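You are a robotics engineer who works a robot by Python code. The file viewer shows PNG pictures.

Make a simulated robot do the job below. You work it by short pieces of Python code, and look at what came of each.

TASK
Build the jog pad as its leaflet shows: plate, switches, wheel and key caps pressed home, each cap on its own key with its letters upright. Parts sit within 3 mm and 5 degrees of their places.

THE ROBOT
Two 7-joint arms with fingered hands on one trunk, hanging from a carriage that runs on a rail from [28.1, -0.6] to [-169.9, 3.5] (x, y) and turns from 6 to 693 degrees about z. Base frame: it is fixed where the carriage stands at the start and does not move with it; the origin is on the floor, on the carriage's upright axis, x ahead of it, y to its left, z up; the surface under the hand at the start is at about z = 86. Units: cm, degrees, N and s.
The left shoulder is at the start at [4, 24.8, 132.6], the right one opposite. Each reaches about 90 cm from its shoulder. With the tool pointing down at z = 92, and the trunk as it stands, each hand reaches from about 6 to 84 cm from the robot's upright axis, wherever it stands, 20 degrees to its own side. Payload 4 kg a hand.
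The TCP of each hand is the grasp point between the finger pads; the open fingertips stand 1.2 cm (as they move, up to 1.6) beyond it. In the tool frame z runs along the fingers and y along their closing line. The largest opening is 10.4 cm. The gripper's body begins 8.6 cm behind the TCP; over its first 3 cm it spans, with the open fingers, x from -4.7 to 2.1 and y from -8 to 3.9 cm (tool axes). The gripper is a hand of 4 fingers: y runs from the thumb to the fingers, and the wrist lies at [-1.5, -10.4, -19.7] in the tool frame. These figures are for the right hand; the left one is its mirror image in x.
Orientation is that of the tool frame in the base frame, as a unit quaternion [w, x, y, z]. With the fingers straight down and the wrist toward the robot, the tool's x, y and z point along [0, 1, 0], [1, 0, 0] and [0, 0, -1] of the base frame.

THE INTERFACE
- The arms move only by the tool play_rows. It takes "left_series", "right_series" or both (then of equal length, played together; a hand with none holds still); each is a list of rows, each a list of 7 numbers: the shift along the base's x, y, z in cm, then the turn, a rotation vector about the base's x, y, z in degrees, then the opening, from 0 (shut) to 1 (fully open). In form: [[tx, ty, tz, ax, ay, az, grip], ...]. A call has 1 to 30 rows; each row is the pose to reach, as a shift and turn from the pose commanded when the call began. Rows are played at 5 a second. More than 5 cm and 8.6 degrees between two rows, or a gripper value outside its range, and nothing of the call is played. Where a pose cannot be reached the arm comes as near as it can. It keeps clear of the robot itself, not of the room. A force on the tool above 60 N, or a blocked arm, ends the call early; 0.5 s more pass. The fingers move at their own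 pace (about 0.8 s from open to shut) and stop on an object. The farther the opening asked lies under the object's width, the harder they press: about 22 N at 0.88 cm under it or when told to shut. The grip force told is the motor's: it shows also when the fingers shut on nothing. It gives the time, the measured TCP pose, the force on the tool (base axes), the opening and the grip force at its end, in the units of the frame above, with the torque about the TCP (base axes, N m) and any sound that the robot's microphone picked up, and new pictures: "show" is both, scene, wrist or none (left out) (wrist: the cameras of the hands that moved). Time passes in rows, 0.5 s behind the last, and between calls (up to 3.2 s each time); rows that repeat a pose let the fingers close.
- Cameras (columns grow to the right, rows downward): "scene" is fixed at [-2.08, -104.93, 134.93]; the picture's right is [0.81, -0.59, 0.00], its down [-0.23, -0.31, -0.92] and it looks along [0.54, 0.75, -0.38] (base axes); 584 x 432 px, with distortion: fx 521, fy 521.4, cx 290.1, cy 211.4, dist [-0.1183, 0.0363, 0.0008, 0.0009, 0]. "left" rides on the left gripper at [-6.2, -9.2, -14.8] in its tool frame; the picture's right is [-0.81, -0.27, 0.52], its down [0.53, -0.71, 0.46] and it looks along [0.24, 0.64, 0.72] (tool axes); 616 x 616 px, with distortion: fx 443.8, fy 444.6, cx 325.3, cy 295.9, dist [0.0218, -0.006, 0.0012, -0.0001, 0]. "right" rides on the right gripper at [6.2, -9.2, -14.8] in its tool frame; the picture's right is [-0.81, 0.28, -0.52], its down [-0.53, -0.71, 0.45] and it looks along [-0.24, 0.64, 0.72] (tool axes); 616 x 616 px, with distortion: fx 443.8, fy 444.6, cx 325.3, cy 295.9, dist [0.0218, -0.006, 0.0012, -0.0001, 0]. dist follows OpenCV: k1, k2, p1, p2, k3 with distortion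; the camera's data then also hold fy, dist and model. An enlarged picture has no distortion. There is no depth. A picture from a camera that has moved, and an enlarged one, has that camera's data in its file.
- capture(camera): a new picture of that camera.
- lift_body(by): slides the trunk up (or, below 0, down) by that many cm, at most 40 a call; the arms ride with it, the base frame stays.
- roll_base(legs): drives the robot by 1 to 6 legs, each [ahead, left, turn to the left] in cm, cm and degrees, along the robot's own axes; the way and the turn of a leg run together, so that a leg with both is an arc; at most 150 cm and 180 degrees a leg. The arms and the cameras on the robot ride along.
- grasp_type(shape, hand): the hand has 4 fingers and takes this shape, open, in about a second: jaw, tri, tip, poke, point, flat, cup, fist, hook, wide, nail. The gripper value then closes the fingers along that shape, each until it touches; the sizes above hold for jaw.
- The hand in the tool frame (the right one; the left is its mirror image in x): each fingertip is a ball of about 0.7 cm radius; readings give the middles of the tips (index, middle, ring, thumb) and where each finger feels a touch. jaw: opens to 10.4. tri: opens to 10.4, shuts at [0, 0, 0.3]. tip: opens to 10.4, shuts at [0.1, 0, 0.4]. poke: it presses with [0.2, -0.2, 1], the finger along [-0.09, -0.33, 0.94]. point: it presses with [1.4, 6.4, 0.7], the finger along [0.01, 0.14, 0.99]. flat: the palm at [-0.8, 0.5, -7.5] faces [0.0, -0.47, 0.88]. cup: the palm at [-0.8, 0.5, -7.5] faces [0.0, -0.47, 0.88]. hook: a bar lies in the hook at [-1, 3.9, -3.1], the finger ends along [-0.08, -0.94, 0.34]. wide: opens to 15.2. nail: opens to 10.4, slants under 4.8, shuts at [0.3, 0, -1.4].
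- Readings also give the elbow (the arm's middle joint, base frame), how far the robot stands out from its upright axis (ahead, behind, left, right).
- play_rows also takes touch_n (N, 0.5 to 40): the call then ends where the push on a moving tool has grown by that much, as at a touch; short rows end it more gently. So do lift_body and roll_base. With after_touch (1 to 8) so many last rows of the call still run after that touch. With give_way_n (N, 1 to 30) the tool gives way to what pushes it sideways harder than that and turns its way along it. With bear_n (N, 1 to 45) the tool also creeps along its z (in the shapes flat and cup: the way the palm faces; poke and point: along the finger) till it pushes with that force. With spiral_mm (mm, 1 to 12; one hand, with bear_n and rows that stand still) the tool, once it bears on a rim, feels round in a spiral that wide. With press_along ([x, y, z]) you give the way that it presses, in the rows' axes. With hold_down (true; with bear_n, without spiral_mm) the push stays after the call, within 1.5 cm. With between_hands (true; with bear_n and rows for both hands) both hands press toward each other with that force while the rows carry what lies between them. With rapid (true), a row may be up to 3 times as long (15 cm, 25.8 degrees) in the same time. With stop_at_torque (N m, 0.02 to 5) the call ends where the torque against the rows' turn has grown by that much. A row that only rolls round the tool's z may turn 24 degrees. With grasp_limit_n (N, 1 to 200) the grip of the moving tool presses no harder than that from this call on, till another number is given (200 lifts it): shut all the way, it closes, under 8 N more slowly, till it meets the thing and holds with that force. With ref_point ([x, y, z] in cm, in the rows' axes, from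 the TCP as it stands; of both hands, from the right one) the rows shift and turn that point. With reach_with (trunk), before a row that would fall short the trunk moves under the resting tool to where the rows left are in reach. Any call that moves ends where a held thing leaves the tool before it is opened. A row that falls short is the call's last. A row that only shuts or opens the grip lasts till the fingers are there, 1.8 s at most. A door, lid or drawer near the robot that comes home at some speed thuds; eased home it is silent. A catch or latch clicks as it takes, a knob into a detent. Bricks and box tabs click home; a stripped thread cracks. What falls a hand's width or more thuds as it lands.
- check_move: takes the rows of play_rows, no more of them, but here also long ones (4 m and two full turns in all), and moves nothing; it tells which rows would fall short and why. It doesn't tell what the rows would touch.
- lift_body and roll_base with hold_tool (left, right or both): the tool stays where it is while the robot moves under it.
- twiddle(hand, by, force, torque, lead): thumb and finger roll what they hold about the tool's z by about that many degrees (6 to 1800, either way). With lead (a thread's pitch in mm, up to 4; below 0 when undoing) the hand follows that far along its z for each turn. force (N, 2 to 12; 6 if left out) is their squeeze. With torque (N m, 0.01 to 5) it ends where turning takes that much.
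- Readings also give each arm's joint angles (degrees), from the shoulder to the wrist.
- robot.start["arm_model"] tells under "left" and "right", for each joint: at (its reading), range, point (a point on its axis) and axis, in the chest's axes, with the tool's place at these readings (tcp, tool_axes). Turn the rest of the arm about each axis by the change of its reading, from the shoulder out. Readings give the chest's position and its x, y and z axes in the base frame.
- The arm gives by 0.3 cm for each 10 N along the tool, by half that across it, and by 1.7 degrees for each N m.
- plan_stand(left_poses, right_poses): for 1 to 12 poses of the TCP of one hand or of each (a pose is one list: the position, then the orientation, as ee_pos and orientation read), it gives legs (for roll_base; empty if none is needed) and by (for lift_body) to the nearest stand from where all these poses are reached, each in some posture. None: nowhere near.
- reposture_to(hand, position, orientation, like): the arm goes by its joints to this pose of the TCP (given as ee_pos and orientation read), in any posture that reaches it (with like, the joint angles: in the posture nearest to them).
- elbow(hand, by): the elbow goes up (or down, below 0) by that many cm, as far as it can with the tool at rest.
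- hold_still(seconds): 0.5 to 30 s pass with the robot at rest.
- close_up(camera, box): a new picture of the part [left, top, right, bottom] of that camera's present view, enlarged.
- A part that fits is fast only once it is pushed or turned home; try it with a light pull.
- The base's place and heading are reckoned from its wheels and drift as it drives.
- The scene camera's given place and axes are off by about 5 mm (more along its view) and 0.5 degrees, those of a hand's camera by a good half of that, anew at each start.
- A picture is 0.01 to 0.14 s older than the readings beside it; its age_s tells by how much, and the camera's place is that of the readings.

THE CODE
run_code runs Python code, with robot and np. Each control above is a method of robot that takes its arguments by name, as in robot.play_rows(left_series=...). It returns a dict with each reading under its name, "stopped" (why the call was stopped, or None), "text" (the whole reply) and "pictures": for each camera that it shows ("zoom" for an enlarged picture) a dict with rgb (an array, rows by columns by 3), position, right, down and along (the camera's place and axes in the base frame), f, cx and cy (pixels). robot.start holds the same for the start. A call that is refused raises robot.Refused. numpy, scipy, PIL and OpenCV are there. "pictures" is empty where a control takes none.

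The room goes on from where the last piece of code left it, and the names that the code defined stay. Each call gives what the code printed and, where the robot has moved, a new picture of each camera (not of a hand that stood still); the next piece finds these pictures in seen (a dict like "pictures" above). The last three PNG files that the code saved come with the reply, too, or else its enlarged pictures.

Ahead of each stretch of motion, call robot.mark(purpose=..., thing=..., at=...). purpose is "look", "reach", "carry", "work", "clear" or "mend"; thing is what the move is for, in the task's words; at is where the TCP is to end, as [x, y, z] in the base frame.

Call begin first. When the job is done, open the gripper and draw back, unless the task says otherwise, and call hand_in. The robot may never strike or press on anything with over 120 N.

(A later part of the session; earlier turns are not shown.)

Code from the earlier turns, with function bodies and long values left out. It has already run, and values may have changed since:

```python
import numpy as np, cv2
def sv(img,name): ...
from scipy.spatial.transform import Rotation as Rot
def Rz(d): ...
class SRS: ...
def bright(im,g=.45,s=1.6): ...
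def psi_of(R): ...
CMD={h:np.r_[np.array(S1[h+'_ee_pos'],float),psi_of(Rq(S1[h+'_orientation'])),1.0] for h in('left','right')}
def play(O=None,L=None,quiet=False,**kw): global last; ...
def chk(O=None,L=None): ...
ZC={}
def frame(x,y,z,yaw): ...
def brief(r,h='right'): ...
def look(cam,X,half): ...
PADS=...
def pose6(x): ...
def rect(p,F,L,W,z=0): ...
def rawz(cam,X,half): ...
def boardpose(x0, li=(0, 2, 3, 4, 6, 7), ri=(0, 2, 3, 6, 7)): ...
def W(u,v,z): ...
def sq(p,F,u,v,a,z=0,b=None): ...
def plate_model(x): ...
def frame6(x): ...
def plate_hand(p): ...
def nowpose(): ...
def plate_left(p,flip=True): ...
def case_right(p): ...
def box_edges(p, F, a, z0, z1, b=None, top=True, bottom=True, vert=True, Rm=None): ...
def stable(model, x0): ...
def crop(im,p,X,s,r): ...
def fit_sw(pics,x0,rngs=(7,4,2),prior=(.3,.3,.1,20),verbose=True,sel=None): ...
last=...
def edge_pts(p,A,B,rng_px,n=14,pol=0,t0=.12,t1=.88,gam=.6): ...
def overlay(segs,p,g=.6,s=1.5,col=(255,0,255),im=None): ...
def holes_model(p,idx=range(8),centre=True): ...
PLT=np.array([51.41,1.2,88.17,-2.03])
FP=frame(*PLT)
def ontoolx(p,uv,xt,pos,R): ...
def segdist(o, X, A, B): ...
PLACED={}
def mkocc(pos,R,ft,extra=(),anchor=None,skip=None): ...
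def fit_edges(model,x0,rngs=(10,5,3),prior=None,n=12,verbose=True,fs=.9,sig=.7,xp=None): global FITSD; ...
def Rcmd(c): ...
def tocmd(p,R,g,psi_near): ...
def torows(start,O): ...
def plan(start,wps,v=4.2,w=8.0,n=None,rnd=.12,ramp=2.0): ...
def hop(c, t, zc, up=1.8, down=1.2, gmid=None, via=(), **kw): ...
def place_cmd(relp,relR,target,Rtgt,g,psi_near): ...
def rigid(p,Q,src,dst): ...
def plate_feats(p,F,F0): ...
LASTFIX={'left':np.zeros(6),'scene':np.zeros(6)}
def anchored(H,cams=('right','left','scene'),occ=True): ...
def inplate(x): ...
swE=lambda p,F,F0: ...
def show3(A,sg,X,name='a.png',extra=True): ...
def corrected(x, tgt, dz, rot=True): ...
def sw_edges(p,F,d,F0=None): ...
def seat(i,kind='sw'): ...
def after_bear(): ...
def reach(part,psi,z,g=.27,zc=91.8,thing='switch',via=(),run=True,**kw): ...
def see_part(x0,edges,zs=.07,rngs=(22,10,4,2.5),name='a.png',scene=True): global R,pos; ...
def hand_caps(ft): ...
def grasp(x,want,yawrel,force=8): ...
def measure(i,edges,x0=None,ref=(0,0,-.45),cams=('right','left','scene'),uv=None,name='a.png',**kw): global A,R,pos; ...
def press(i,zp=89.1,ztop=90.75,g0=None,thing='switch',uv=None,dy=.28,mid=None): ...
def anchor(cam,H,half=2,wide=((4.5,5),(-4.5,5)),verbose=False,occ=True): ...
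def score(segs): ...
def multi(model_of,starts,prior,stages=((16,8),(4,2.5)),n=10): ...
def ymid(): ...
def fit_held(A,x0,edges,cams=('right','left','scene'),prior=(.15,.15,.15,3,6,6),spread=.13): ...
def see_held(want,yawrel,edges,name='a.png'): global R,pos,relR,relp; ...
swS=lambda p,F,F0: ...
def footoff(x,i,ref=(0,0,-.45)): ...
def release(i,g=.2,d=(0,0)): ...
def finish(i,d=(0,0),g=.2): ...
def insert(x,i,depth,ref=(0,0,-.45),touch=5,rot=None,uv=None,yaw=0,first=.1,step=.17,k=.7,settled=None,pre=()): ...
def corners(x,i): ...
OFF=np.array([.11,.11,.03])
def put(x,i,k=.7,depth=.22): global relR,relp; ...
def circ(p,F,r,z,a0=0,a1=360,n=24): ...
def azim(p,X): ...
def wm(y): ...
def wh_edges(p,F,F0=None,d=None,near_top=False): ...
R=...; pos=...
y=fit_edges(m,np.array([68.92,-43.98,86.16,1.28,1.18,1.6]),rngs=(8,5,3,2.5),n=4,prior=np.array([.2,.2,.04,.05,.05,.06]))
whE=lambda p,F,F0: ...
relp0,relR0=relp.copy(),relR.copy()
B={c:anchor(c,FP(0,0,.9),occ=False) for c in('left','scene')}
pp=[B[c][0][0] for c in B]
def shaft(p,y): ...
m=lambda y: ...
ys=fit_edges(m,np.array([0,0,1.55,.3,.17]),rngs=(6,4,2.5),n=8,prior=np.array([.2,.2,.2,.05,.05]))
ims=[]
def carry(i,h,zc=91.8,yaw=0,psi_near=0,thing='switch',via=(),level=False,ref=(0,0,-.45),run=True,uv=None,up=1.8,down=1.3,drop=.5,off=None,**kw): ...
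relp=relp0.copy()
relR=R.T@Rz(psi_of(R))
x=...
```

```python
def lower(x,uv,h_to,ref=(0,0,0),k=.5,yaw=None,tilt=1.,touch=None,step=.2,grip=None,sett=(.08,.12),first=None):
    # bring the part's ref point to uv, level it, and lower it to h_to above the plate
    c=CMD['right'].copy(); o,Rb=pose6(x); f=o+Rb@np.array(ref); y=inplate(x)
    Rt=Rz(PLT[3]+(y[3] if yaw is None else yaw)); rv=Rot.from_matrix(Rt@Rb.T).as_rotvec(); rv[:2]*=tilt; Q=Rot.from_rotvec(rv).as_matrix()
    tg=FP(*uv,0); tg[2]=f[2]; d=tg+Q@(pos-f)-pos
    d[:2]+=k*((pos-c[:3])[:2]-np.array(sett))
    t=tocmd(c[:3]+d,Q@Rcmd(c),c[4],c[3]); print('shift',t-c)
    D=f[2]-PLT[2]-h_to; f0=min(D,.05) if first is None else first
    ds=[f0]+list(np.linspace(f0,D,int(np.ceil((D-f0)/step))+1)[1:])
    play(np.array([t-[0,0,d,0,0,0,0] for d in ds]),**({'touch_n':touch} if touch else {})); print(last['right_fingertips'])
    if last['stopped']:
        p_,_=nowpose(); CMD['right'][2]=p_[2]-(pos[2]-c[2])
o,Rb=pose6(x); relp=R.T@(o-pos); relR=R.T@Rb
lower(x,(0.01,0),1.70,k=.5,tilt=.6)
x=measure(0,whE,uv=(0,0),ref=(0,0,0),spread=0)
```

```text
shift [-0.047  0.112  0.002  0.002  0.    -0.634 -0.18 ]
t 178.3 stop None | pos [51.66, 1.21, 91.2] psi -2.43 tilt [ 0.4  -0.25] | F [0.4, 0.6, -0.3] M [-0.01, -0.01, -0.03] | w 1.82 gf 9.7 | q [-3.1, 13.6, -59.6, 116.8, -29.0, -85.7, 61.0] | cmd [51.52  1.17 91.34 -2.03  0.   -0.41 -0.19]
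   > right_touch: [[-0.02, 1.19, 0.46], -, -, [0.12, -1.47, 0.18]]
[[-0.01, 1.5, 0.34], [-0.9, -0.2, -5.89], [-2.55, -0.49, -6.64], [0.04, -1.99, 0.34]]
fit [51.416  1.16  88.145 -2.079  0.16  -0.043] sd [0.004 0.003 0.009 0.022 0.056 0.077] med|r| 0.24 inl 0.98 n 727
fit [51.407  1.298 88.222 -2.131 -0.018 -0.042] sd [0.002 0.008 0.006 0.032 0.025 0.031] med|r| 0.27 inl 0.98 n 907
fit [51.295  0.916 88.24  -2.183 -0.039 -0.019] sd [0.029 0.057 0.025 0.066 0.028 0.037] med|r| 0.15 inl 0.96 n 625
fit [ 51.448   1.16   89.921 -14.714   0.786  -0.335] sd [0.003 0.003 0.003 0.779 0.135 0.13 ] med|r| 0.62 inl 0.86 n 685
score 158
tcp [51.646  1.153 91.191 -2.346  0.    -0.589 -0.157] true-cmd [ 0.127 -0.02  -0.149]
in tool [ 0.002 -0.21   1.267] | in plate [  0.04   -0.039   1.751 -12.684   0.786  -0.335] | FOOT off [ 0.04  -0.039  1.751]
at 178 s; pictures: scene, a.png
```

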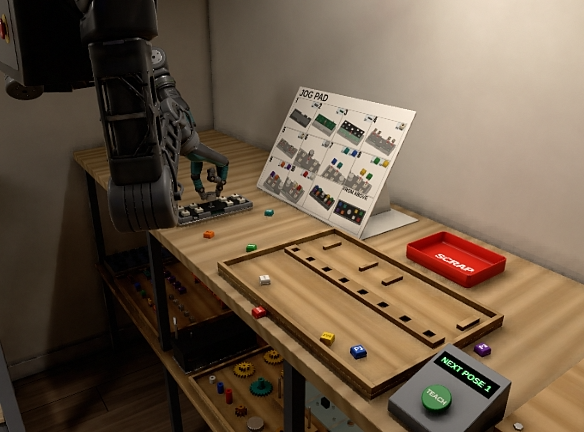

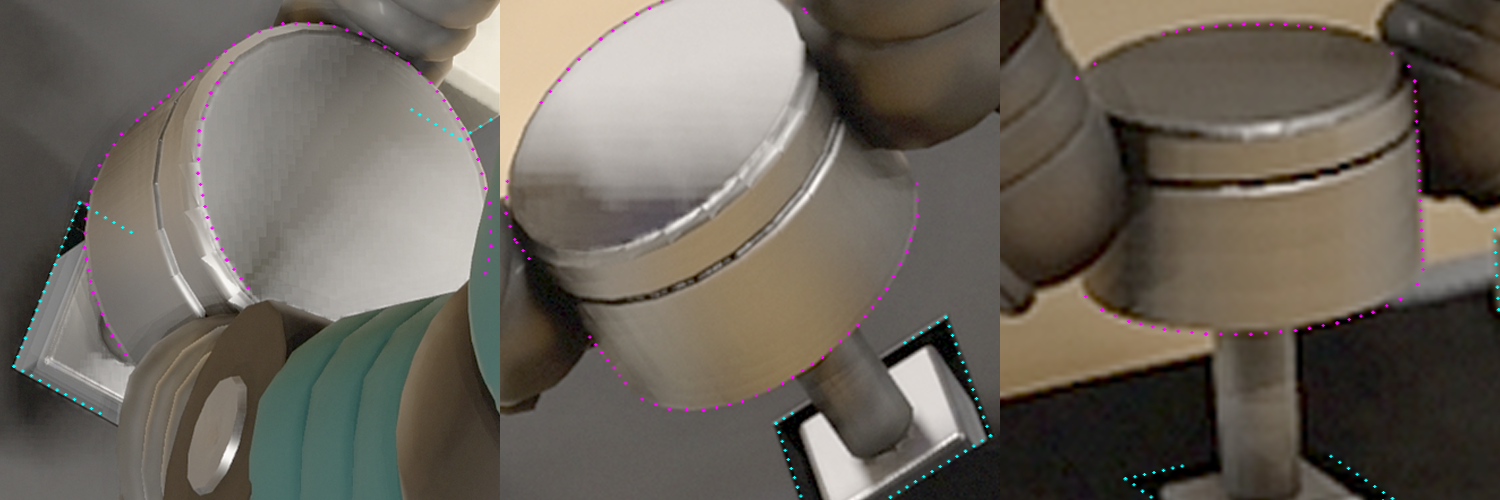

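```python
o,Rb=pose6(x); relp=R.T@(o-pos); relR=R.T@Rb
lower(x,(0.01,0),.25,k=.35,tilt=.3,touch=5,step=.28)
MH=.8
x=measure(0,whE,uv=(0,0),ref=(0,0,0),spread=0)
```

```text
shift [-0.018 -0.01   0.001 -0.003  0.    -0.252  0.046]
t 180.0 stop None | pos [51.57, 1.28, 89.88] psi -2.43 tilt [ 0.4  -0.25] | F [-1.2, -0.4, 2.8] M [0.0, 0.03, 0.01] | w 1.79 gf 10.3 | q [-3.4, 13.6, -59.6, 114.7, -29.4, -83.7, 62.1] | cmd [51.5   1.16 89.84 -2.03  0.   -0.66 -0.14]
   > right_touch: [[-0.06, 0.96, 0.36], -, -, [0.09, -1.49, 0.19]]
   > heard: snap
[[-0.04, 1.38, 0.42], [-0.9, -0.2, -5.89], [-2.55, -0.49, -6.64], [0.04, -1.99, 0.34]]
fit [51.405  1.178 88.23  -2.065  0.148  0.013] sd [0.005 0.004 0.009 0.024 0.052 0.081] med|r| 0.21 inl 0.98 n 626
fit [51.405  1.323 88.217 -2.124 -0.012 -0.046] sd [0.002 0.008 0.006 0.032 0.025 0.031] med|r| 0.29 inl 0.97 n 837
fit [51.308  0.939 88.23  -2.186 -0.044 -0.017] sd [0.029 0.057 0.025 0.068 0.028 0.038] med|r| 0.15 inl 0.97 n 589
fit [ 51.406   1.277  88.629 -17.555   1.428   0.231] sd [0.004 0.003 0.003 0.776 0.137 0.136] med|r| 0.56 inl 0.86 n 668
score 148
tcp [51.62   1.275 89.852 -2.351  0.    -0.564 -0.147] true-cmd [0.119 0.112 0.013]
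in tool [-0.004 -0.225  1.221] | in plate [ -0.006   0.077   0.459 -15.525   1.428   0.231] | FOOT off [-0.006  0.077  0.459]
at 180 s; pictures: scene, right, a.png
```

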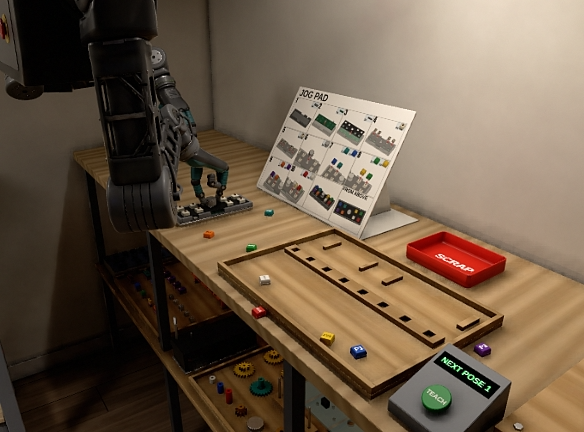

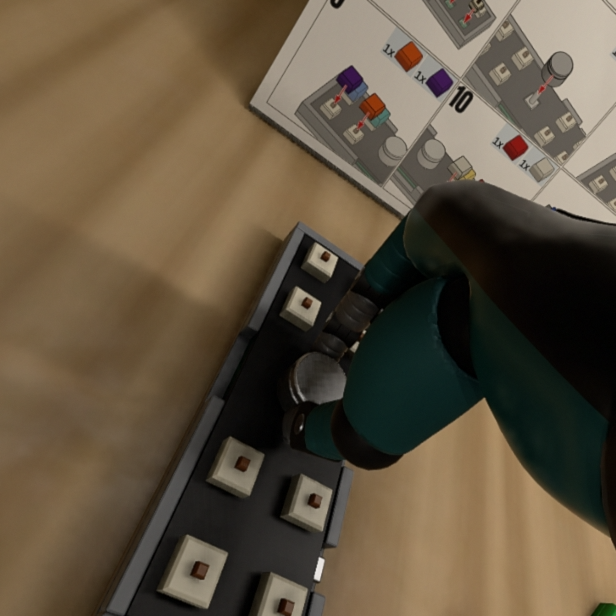

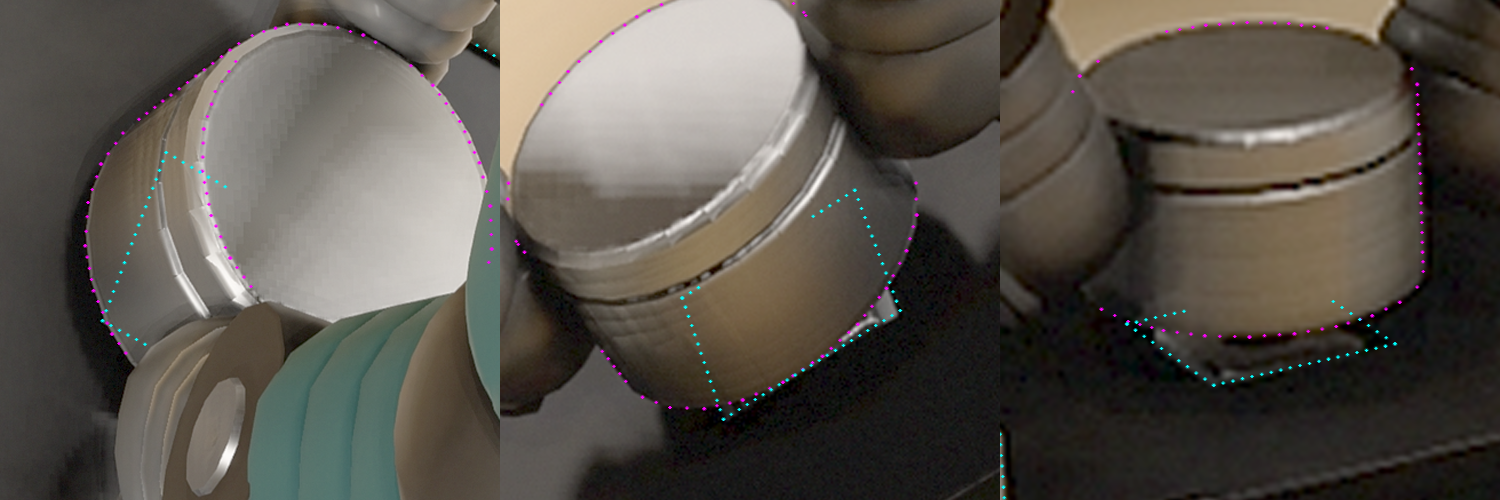

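```python
c=CMD['right'].copy(); t=c-[0,.03,.3,0,0,0,0]
robot.mark(purpose='work',thing='wheel',at=[51.5,1.2,89.7])
play(np.array([t,t])); print(last['right_fingertips'])
x=measure(0,whE,uv=(0,0),ref=(0,0,0),spread=0,x0=x)
```

```text
t 180.5 stop None | pos [51.8, 1.31, 89.75] psi -2.43 tilt [ 0.65 -0.01] | F [-1.6, -0.1, 8.2] M [0.01, 0.02, 0.01] | w 1.79 gf 10.1 | q [-3.5, 13.7, -59.6, 114.6, -29.4, -83.3, 62.3] | cmd [51.5   1.13 89.54 -2.03  0.   -0.66 -0.14]
   > right_touch: [[-0.16, 1.07, 0.45], -, -, [-0.01, -1.48, 0.24]]
[[-0.04, 1.38, 0.42], [-0.9, -0.2, -5.89], [-2.55, -0.49, -6.64], [0.04, -1.99, 0.34]]
fit [51.587  1.171 88.183 -2.036  0.078  0.007] sd [0.005 0.004 0.009 0.024 0.05  0.081] med|r| 0.22 inl 0.99 n 601
fit [51.392  1.313 88.218 -2.124 -0.01  -0.05 ] sd [0.002 0.008 0.006 0.032 0.025 0.032] med|r| 0.27 inl 0.98 n 805
fit [51.302  0.928 88.235 -2.186 -0.044 -0.016] sd [0.029 0.057 0.025 0.068 0.028 0.038] med|r| 0.14 inl 0.97 n 583
fit [ 51.406   1.279  88.624 -23.155   1.512   0.027] sd [0.004 0.003 0.003 0.789 0.131 0.145] med|r| 0.57 inl 0.88 n 680
score 148
tcp [51.641  1.269 89.756 -2.328  0.    -0.693 -0.021] true-cmd [0.141 0.136 0.217]
in tool [ 0.001 -0.249  1.129] | in plate [ -0.007   0.079   0.454 -21.125   1.512   0.027] | FOOT off [-0.007  0.079  0.454]
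at 181 s; pictures: scene, a.png
```

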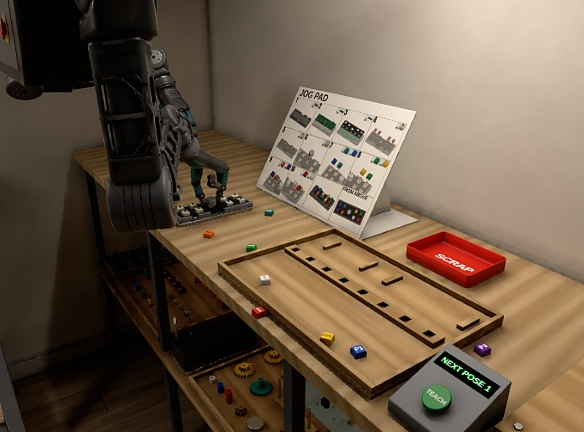

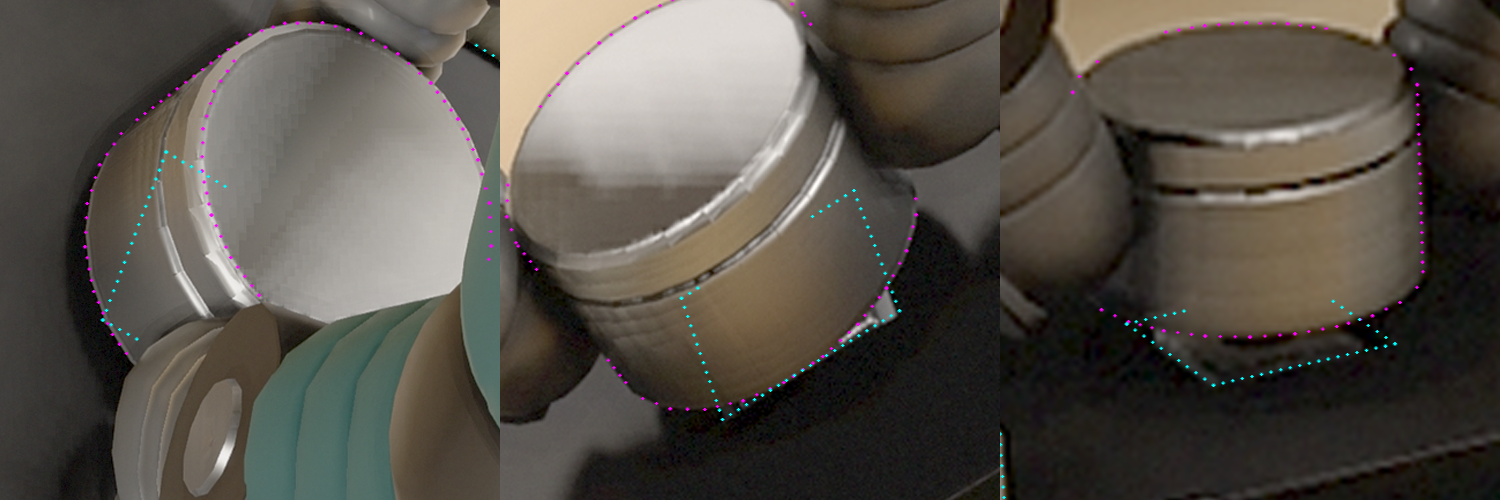

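```python
PLACED['W']=(0,0,1.3,2.06)
CAP0={'P1':(42.1,-60.7,87.05,-13),'SET':(41,-55.6,87.05,122),'P2':(62,-7.6,86.15,130),'RUN':(48.4,-21.8,86.15,-48),'P4':(44.3,-10.3,86.15,125),'P3':(58,-70,86.15,-9),'HOME':(43,-35.7,87.05,68),'STOP':(37,-42.5,86.15,88)}
ZC['P2_s14']=look('scene',np.array([62,-7.6,86.7]),2); ZC['P4_s14']=look('scene',np.array([44.3,-10.3,86.7]),2); ZC['RUN_s14']=look('scene',np.array([48.4,-21.8,86.7]),2)
for k in('P1','SET','HOME','STOP','P3'): ZC[k+'_s14']=look('scene',np.array(CAP0[k][:3])+[0,0,.5],2)
def tile(keys,name,f=None,half=250,W=3):
    ims=[]
    for k in keys:
        p=ZC[k]; X=np.array(CAP0[k.split('_')[0]][:3])+[0,0,.5]; s=half*2/(3.6*p['f']/np.linalg.norm(X-p['position']))
        im=bright(p['rgb'],.55,s) if f is None else f(k,p,s); im=crop(im,p,X,s,half).copy(); cv2.putText(im,k,(5,20),0,.7,(255,255,255),2); ims.append(im)
    while len(ims)%W: ims.append(np.zeros_like(ims[0]))
    sv(np.vstack([np.hstack(ims[i:i+W]) for i in range(0,len(ims),W)]),name)
tile(['P1_r11','P1_r10','P1_r9','P1_s14','P1_r0','P2_s14'],'a.png')
tile(['SET_r11','SET_r10','SET_r9','SET_r8','SET_s14','P4_s14'],'b.png')
```

```text
at 181 s; pictures: a.png, b.png
```

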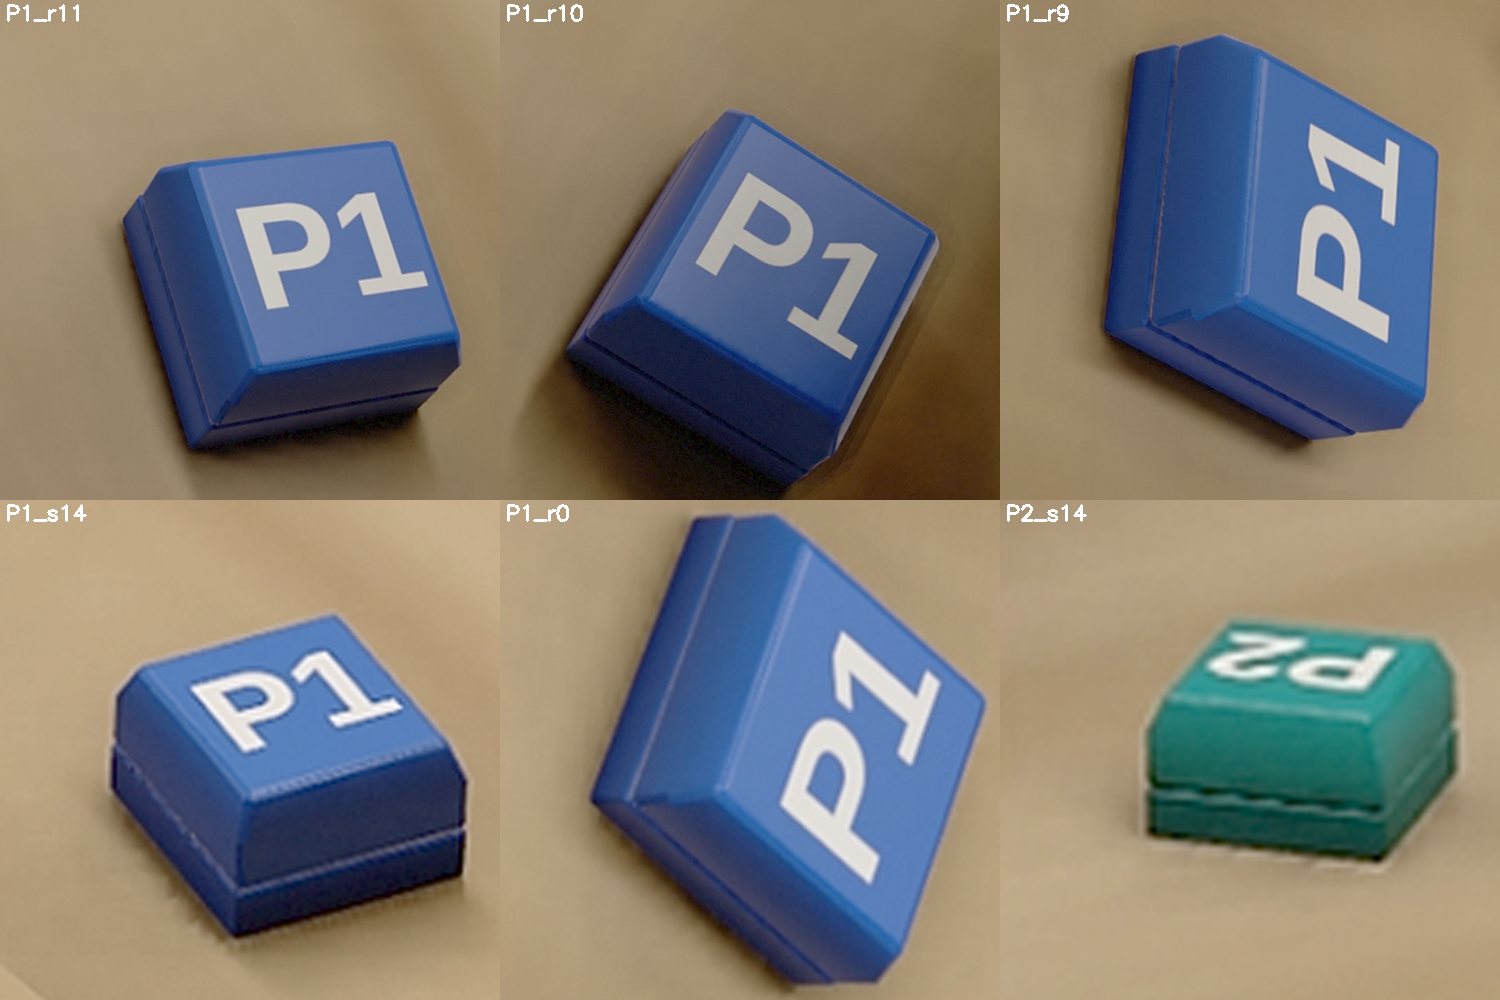

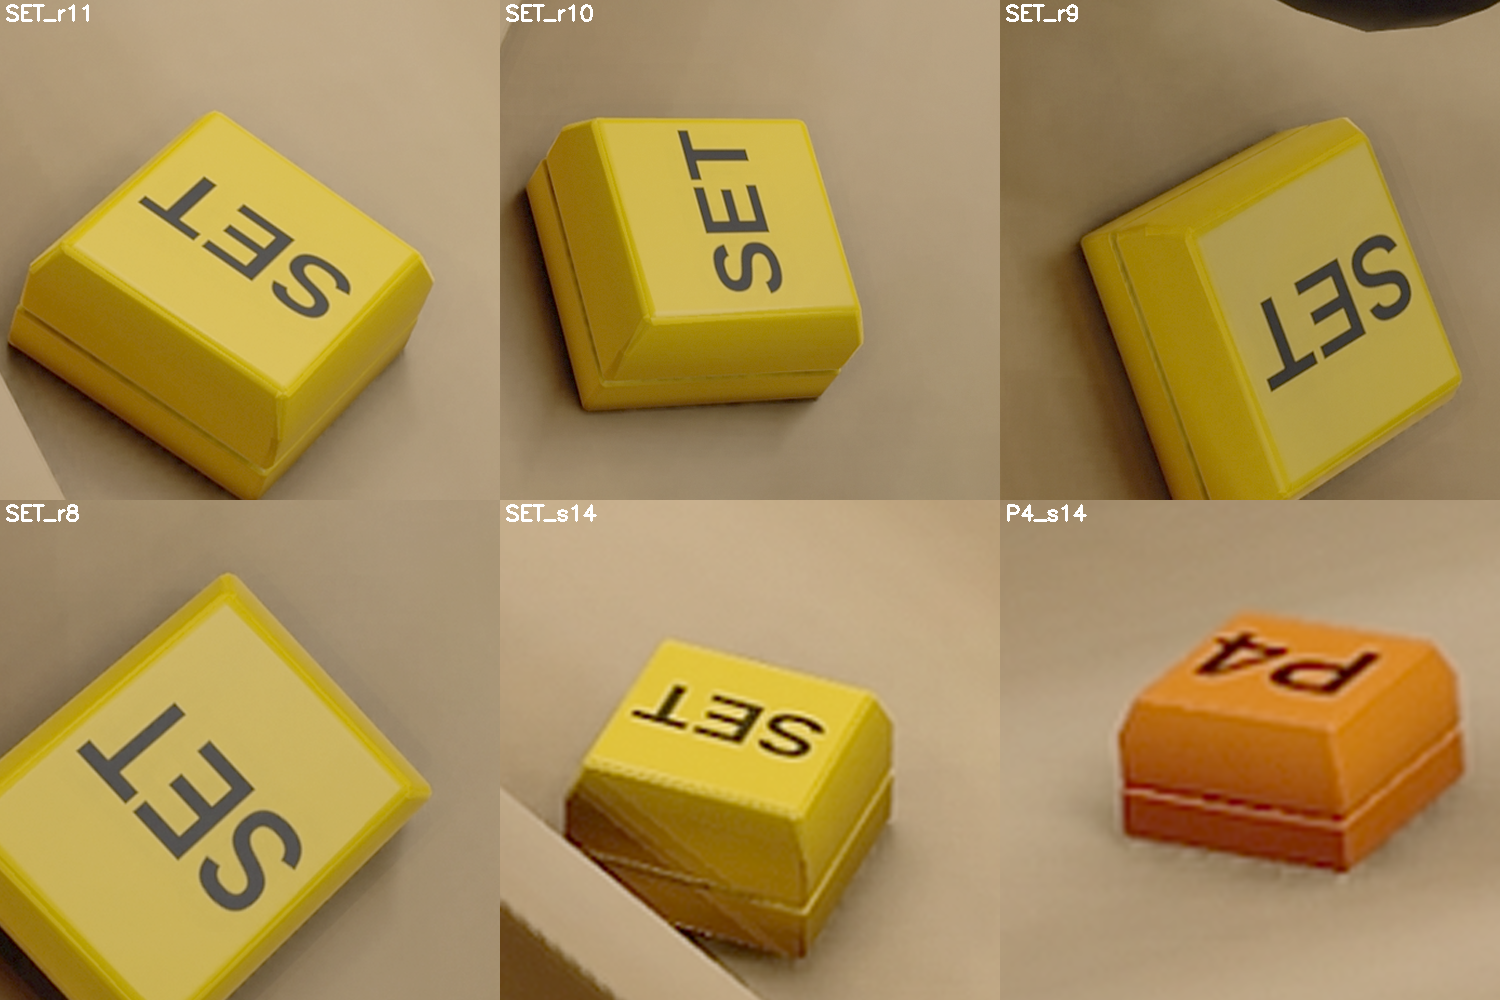

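```python
CD=[.9,.68,.78,1.0]
def cap_edges(p,F,F0=None,d=None,bottom=True):
    A_,hs,B_,H=CD if d is None else d; F0=F0 or F
    o=F0(0,0,0); Rm=np.c_[F0(1,0,0)-o,F0(0,1,0)-o,F0(0,0,1)-o]; cam=Rm.T@(p['position']-o)
    sg=[(1,1),(1,-1),(-1,-1),(-1,1)]; nr=[cam[0],-cam[1],-cam[0],cam[1]]; k=(CD[0]-CD[2])/(CD[3]-CD[1])
    vis=[v>CD[0] for v in nr]; cv=[(v-CD[0])+k*(cam[2]-CD[1])>0 for v in nr]; out=[]
    for i in range(4):
        s0,s1=np.array(sg[i]),np.array(sg[(i+1)%4])
        if not cv[i]: out.append((p,F(*(s0*B_),H),F(*(s1*B_),H)))
        elif not vis[i]: out.append((p,F(*(s0*A_),hs),F(*(s1*A_),hs)))
        elif bottom: out.append((p,F(*(s0*A_),0),F(*(s1*A_),0)))
        if vis[i]!=vis[i-1]: out.append((p,F(*(s0*(A_-.01)),0),F(*(s0*(A_-.01)),hs)))
        if cv[i]!=cv[i-1]: out.append((p,F(*(s0*(A_-.01)),hs),F(*(s0*(B_-.01)),H)))
    return out
def fit_cap(k,x0,d=None,verbose=False):
    p=ZC[k]; best=None; px=p['f']/np.linalg.norm(np.array(x0[:3])-p['position'])
    for dx in(-.3,0,.3):
        for dy in(-.3,0,.3):
            y=np.array([x0[0]+dx,x0[1]+dy,x0[3]],float)
            for rr in((.22*px,.1*px),(max(.05*px,2.5),2.5)):
                F0=frame(y[0],y[1],x0[2],y[2]); m=lambda q:cap_edges(p,frame(q[0],q[1],x0[2],q[2]),F0)
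                y=fit_edges(m,y,rngs=rr,n=8,prior=np.array([.4,.4,6]),verbose=False)
            sc=score(m(y))
            if best is None or sc>best[0]: best=(sc,y)
    return np.array([best[1][0],best[1][1],x0[2],best[1][2]]),best[0]
keys=['P1_r11','P1_r10','P1_r9','P1_s14','P1_r0','P2_s14','SET_r11','SET_r10','SET_r9','SET_r8','SET_s14','P4_s14']
CF={}
for k in keys:
    CF[k],sc=fit_cap(k,CAP0[k.split('_')[0]]); print(k,CF[k],round(sc))
ov=lambda k,p,s:overlay(cap_edges(p,frame(*CF[k])),p,.55,s)
tile(keys[:6],'a.png',ov); tile(keys[6:],'b.png',ov)
```

```text
P1_r11 [ 42.323 -61.045  87.05  -14.142] 41
P1_r10 [ 42.279 -60.928  87.05  -13.832] 43
P1_r9 [ 42.249 -61.013  87.05  -13.795] 41
P1_s14 [ 42.18  -61.002  87.05  -12.6  ] 41
P1_r0 [ 42.248 -61.061  87.05  -13.39 ] 43
P2_s14 [ 62.416  -7.634  86.15  127.82 ] 23
SET_r11 [ 40.727 -55.902  87.05  120.176] 42
SET_r10 [ 40.693 -55.801  87.05  119.867] 37
SET_r9 [ 40.657 -55.86   87.05  120.034] 39
SET_r8 [ 40.654 -55.818  87.05  119.682] 32
SET_s14 [ 40.601 -55.847  87.05  119.768] 35
P4_s14 [ 44.631 -10.283  86.15  123.567] 27
at 181 s; pictures: a.png, b.png
```

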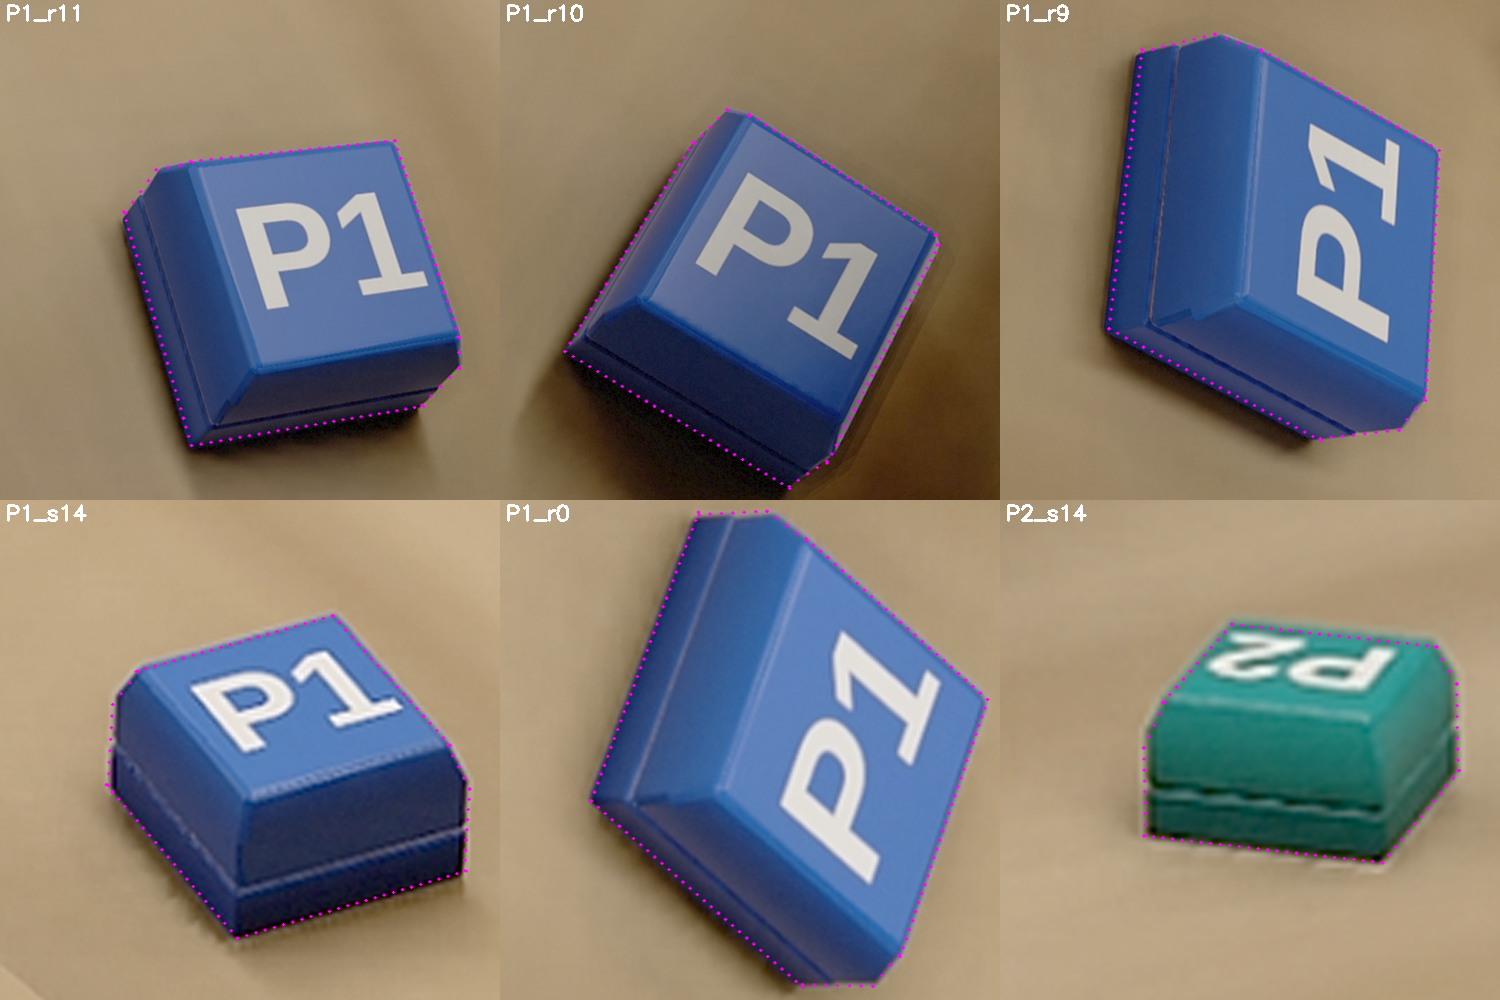

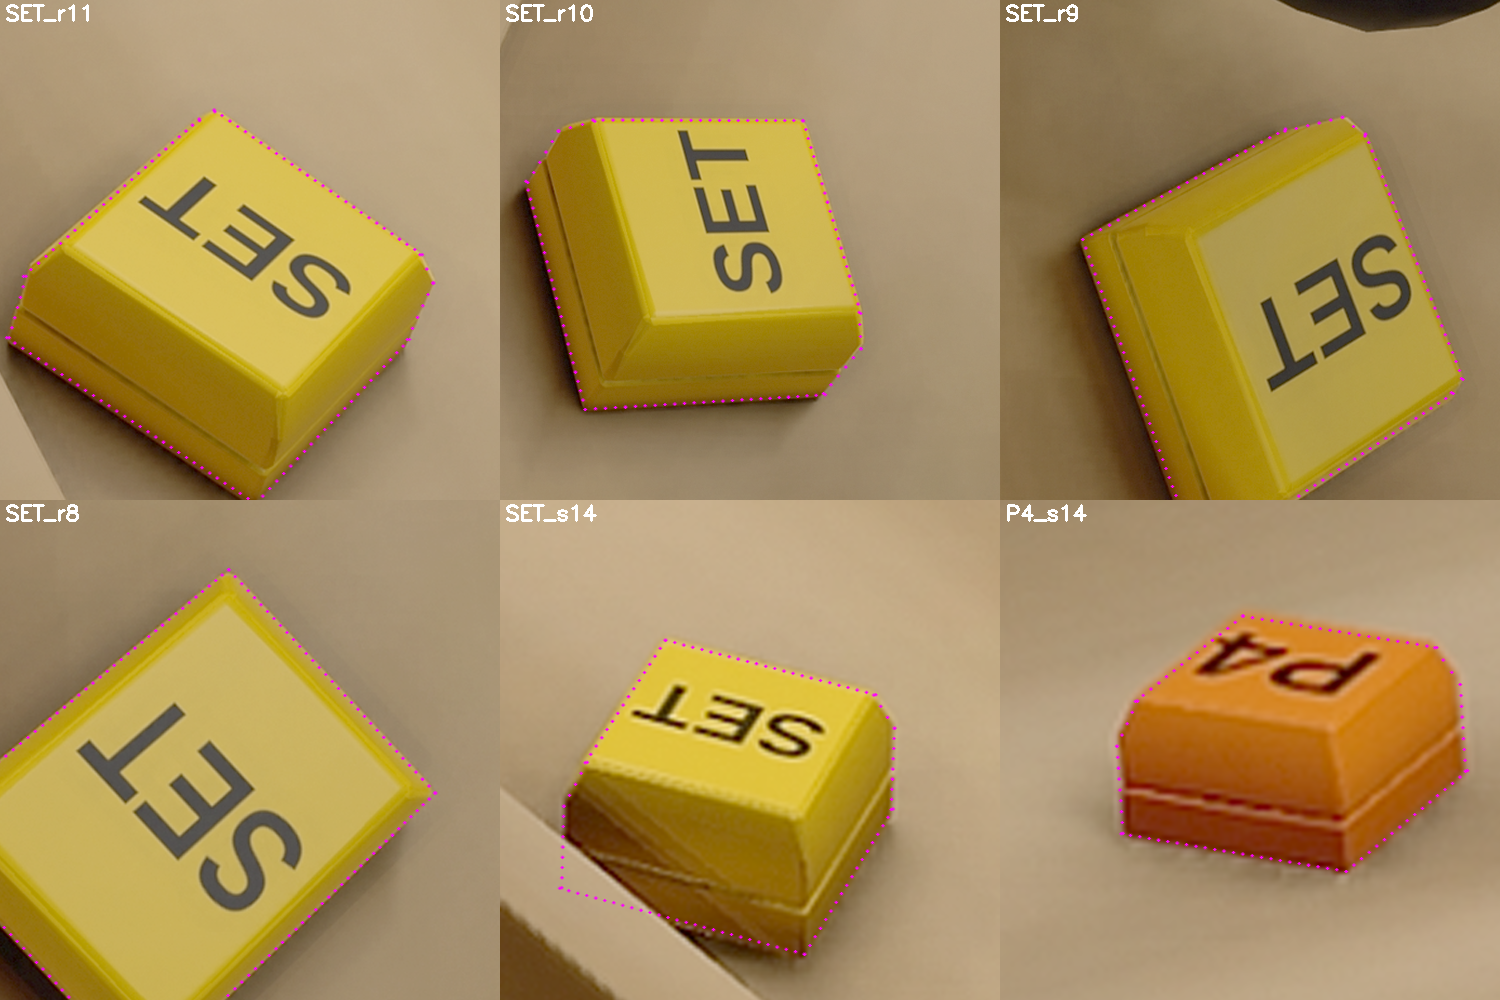

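```python
x=measure(0,whE,uv=(0,0),ref=(0,0,0),spread=0,x0=x)
last=robot.hold_still(seconds=1.5); brief(last,'right'); print(last['right_fingertips'])
x=measure(0,whE,uv=(0,0),ref=(0,0,0),spread=0,x0=x)
ks=['P1_r11','P1_r10','P1_r9','SET_r11','SET_r10','SET_r9','SET_r8']
y0=np.r_[CD,np.concatenate([CF[k][[0,1,3]] for k in ks])]
def mj(y): return sum([cap_edges(ZC[k],frame(y[4+3*j],y[5+3*j],87.05,y[6+3*j]),frame(*CF[k]),y[:4]) for j,k in enumerate(ks)],[])
yj=fit_edges(mj,y0,rngs=(5,3,2.5),n=10,prior=np.r_[.1,.1,.1,.1,[.2,.2,3]*len(ks)],verbose=False); print('dims',yj[:4],FITSD[:4])
keys=['HOME_r0','HOME_r6','HOME_s14','STOP_r6','STOP_r7','STOP_s14','RUN_r0','RUN_r6','RUN_s14','P3_r0','P3_r5','P3_s14','P2_l0','P4_l0']
for k in keys:
    try: CF[k],sc=fit_cap(k,CAP0[k.split('_')[0]]); print(k,CF[k],round(sc))
    except Exception as e: print(k,e); CF[k]=np.array(CAP0[k.split('_')[0]])
tile(keys,'b.png',ov,half=170,W=5)
```

```text
fit [51.586  1.171 88.184 -2.036  0.078  0.002] sd [0.005 0.004 0.009 0.024 0.05  0.081] med|r| 0.22 inl 0.99 n 602
fit [51.392  1.313 88.218 -2.123 -0.011 -0.048] sd [0.002 0.008 0.006 0.032 0.025 0.032] med|r| 0.28 inl 0.98 n 784
fit [51.303  0.929 88.235 -2.186 -0.045 -0.017] sd [0.029 0.057 0.025 0.068 0.028 0.038] med|r| 0.14 inl 0.97 n 568
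fit [ 51.406   1.279  88.623 -28.807   1.515  -0.101] sd [0.004 0.003 0.003 0.794 0.125 0.151] med|r| 0.58 inl 0.87 n 679
score 150
tcp [51.642  1.269 89.756 -2.328  0.    -0.693 -0.016] true-cmd [0.141 0.136 0.217]
in tool [ 0.001 -0.249  1.13 ] | in plate [ -0.007   0.079   0.453 -26.777   1.515  -0.101] | FOOT off [-0.007  0.079  0.453]
t 182.0 stop None | pos [51.8, 1.31, 89.76] psi -2.43 tilt [ 0.65 -0.01] | F [-1.1, -0.5, 9.4] M [0.02, 0.03, 0.03] | w 1.7 gf 9.5 | q [-3.5, 13.7, -59.6, 114.6, -29.4, -83.3, 62.3] | cmd [51.5   1.13 89.54 -2.03  0.   -0.66 -0.14]
   > right_touch: [[-0.11, 0.92, 0.47], -, -, [0.17, -1.53, 0.23]]
[[-0.04, 1.38, 0.42], [-0.86, -0.26, -5.9], [-2.55, -0.49, -6.64], [0.04, -1.99, 0.34]]
fit [51.58   1.173 88.187 -2.043  0.086  0.018] sd [0.005 0.004 0.009 0.023 0.049 0.081] med|r| 0.20 inl 0.98 n 616
fit [51.385  1.312 88.218 -2.122 -0.012 -0.047] sd [0.002 0.008 0.006 0.032 0.025 0.032] med|r| 0.27 inl 0.97 n 784
fit [51.299  0.923 88.238 -2.182 -0.042 -0.016] sd [0.029 0.057 0.025 0.068 0.028 0.038] med|r| 0.14 inl 0.97 n 569
fit [ 51.423   1.279  88.624 -34.99    1.483  -0.225] sd [0.004 0.003 0.003 0.789 0.116 0.156] med|r| 0.66 inl 0.87 n 681
score 152
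tcp [51.649  1.268 89.763 -2.319  0.    -0.705 -0.027] true-cmd [0.148 0.136 0.224]
in tool [ 0.002 -0.241  1.136] | in plate [  0.01    0.079   0.454 -32.96    1.483  -0.225] | FOOT off [0.01  0.079 0.454]
dims [0.895 0.76  0.773 1.059] [0.001 0.008 0.005 0.009]
HOME_r0 [ 42.763 -35.672  87.05   68.236] 35
HOME_r6 [ 42.745 -35.675  87.05   66.758] 42
HOME_s14 [ 42.71  -35.623  87.05   65.894] 29
STOP_r6 [ 36.911 -42.738  86.15   86.467] 37
STOP_r7 [ 36.918 -42.712  86.15   86.617] 39
STOP_s14 [ 36.86  -42.669  86.15   87.446] 37
RUN_r0 [ 48.687 -21.54   86.15  -49.272] 38
RUN_r6 [ 48.638 -21.678  86.15  -48.368] 44
RUN_s14 [ 48.696 -21.47   86.15  -48.76 ] 23
P3_r0 [ 58.282 -69.599  86.15   -1.567] 18
P3_r5 [ 57.808 -69.671  86.15   -1.937] 17
P3_s14 [ 58.365 -70.105  86.15  -13.344] 21
P2_l0 [ 62.388  -7.565  86.15  128.207] 47
P4_l0 [ 44.615 -10.255  86.15  124.064] 43
at 182 s; pictures: scene, a.png, b.png
```

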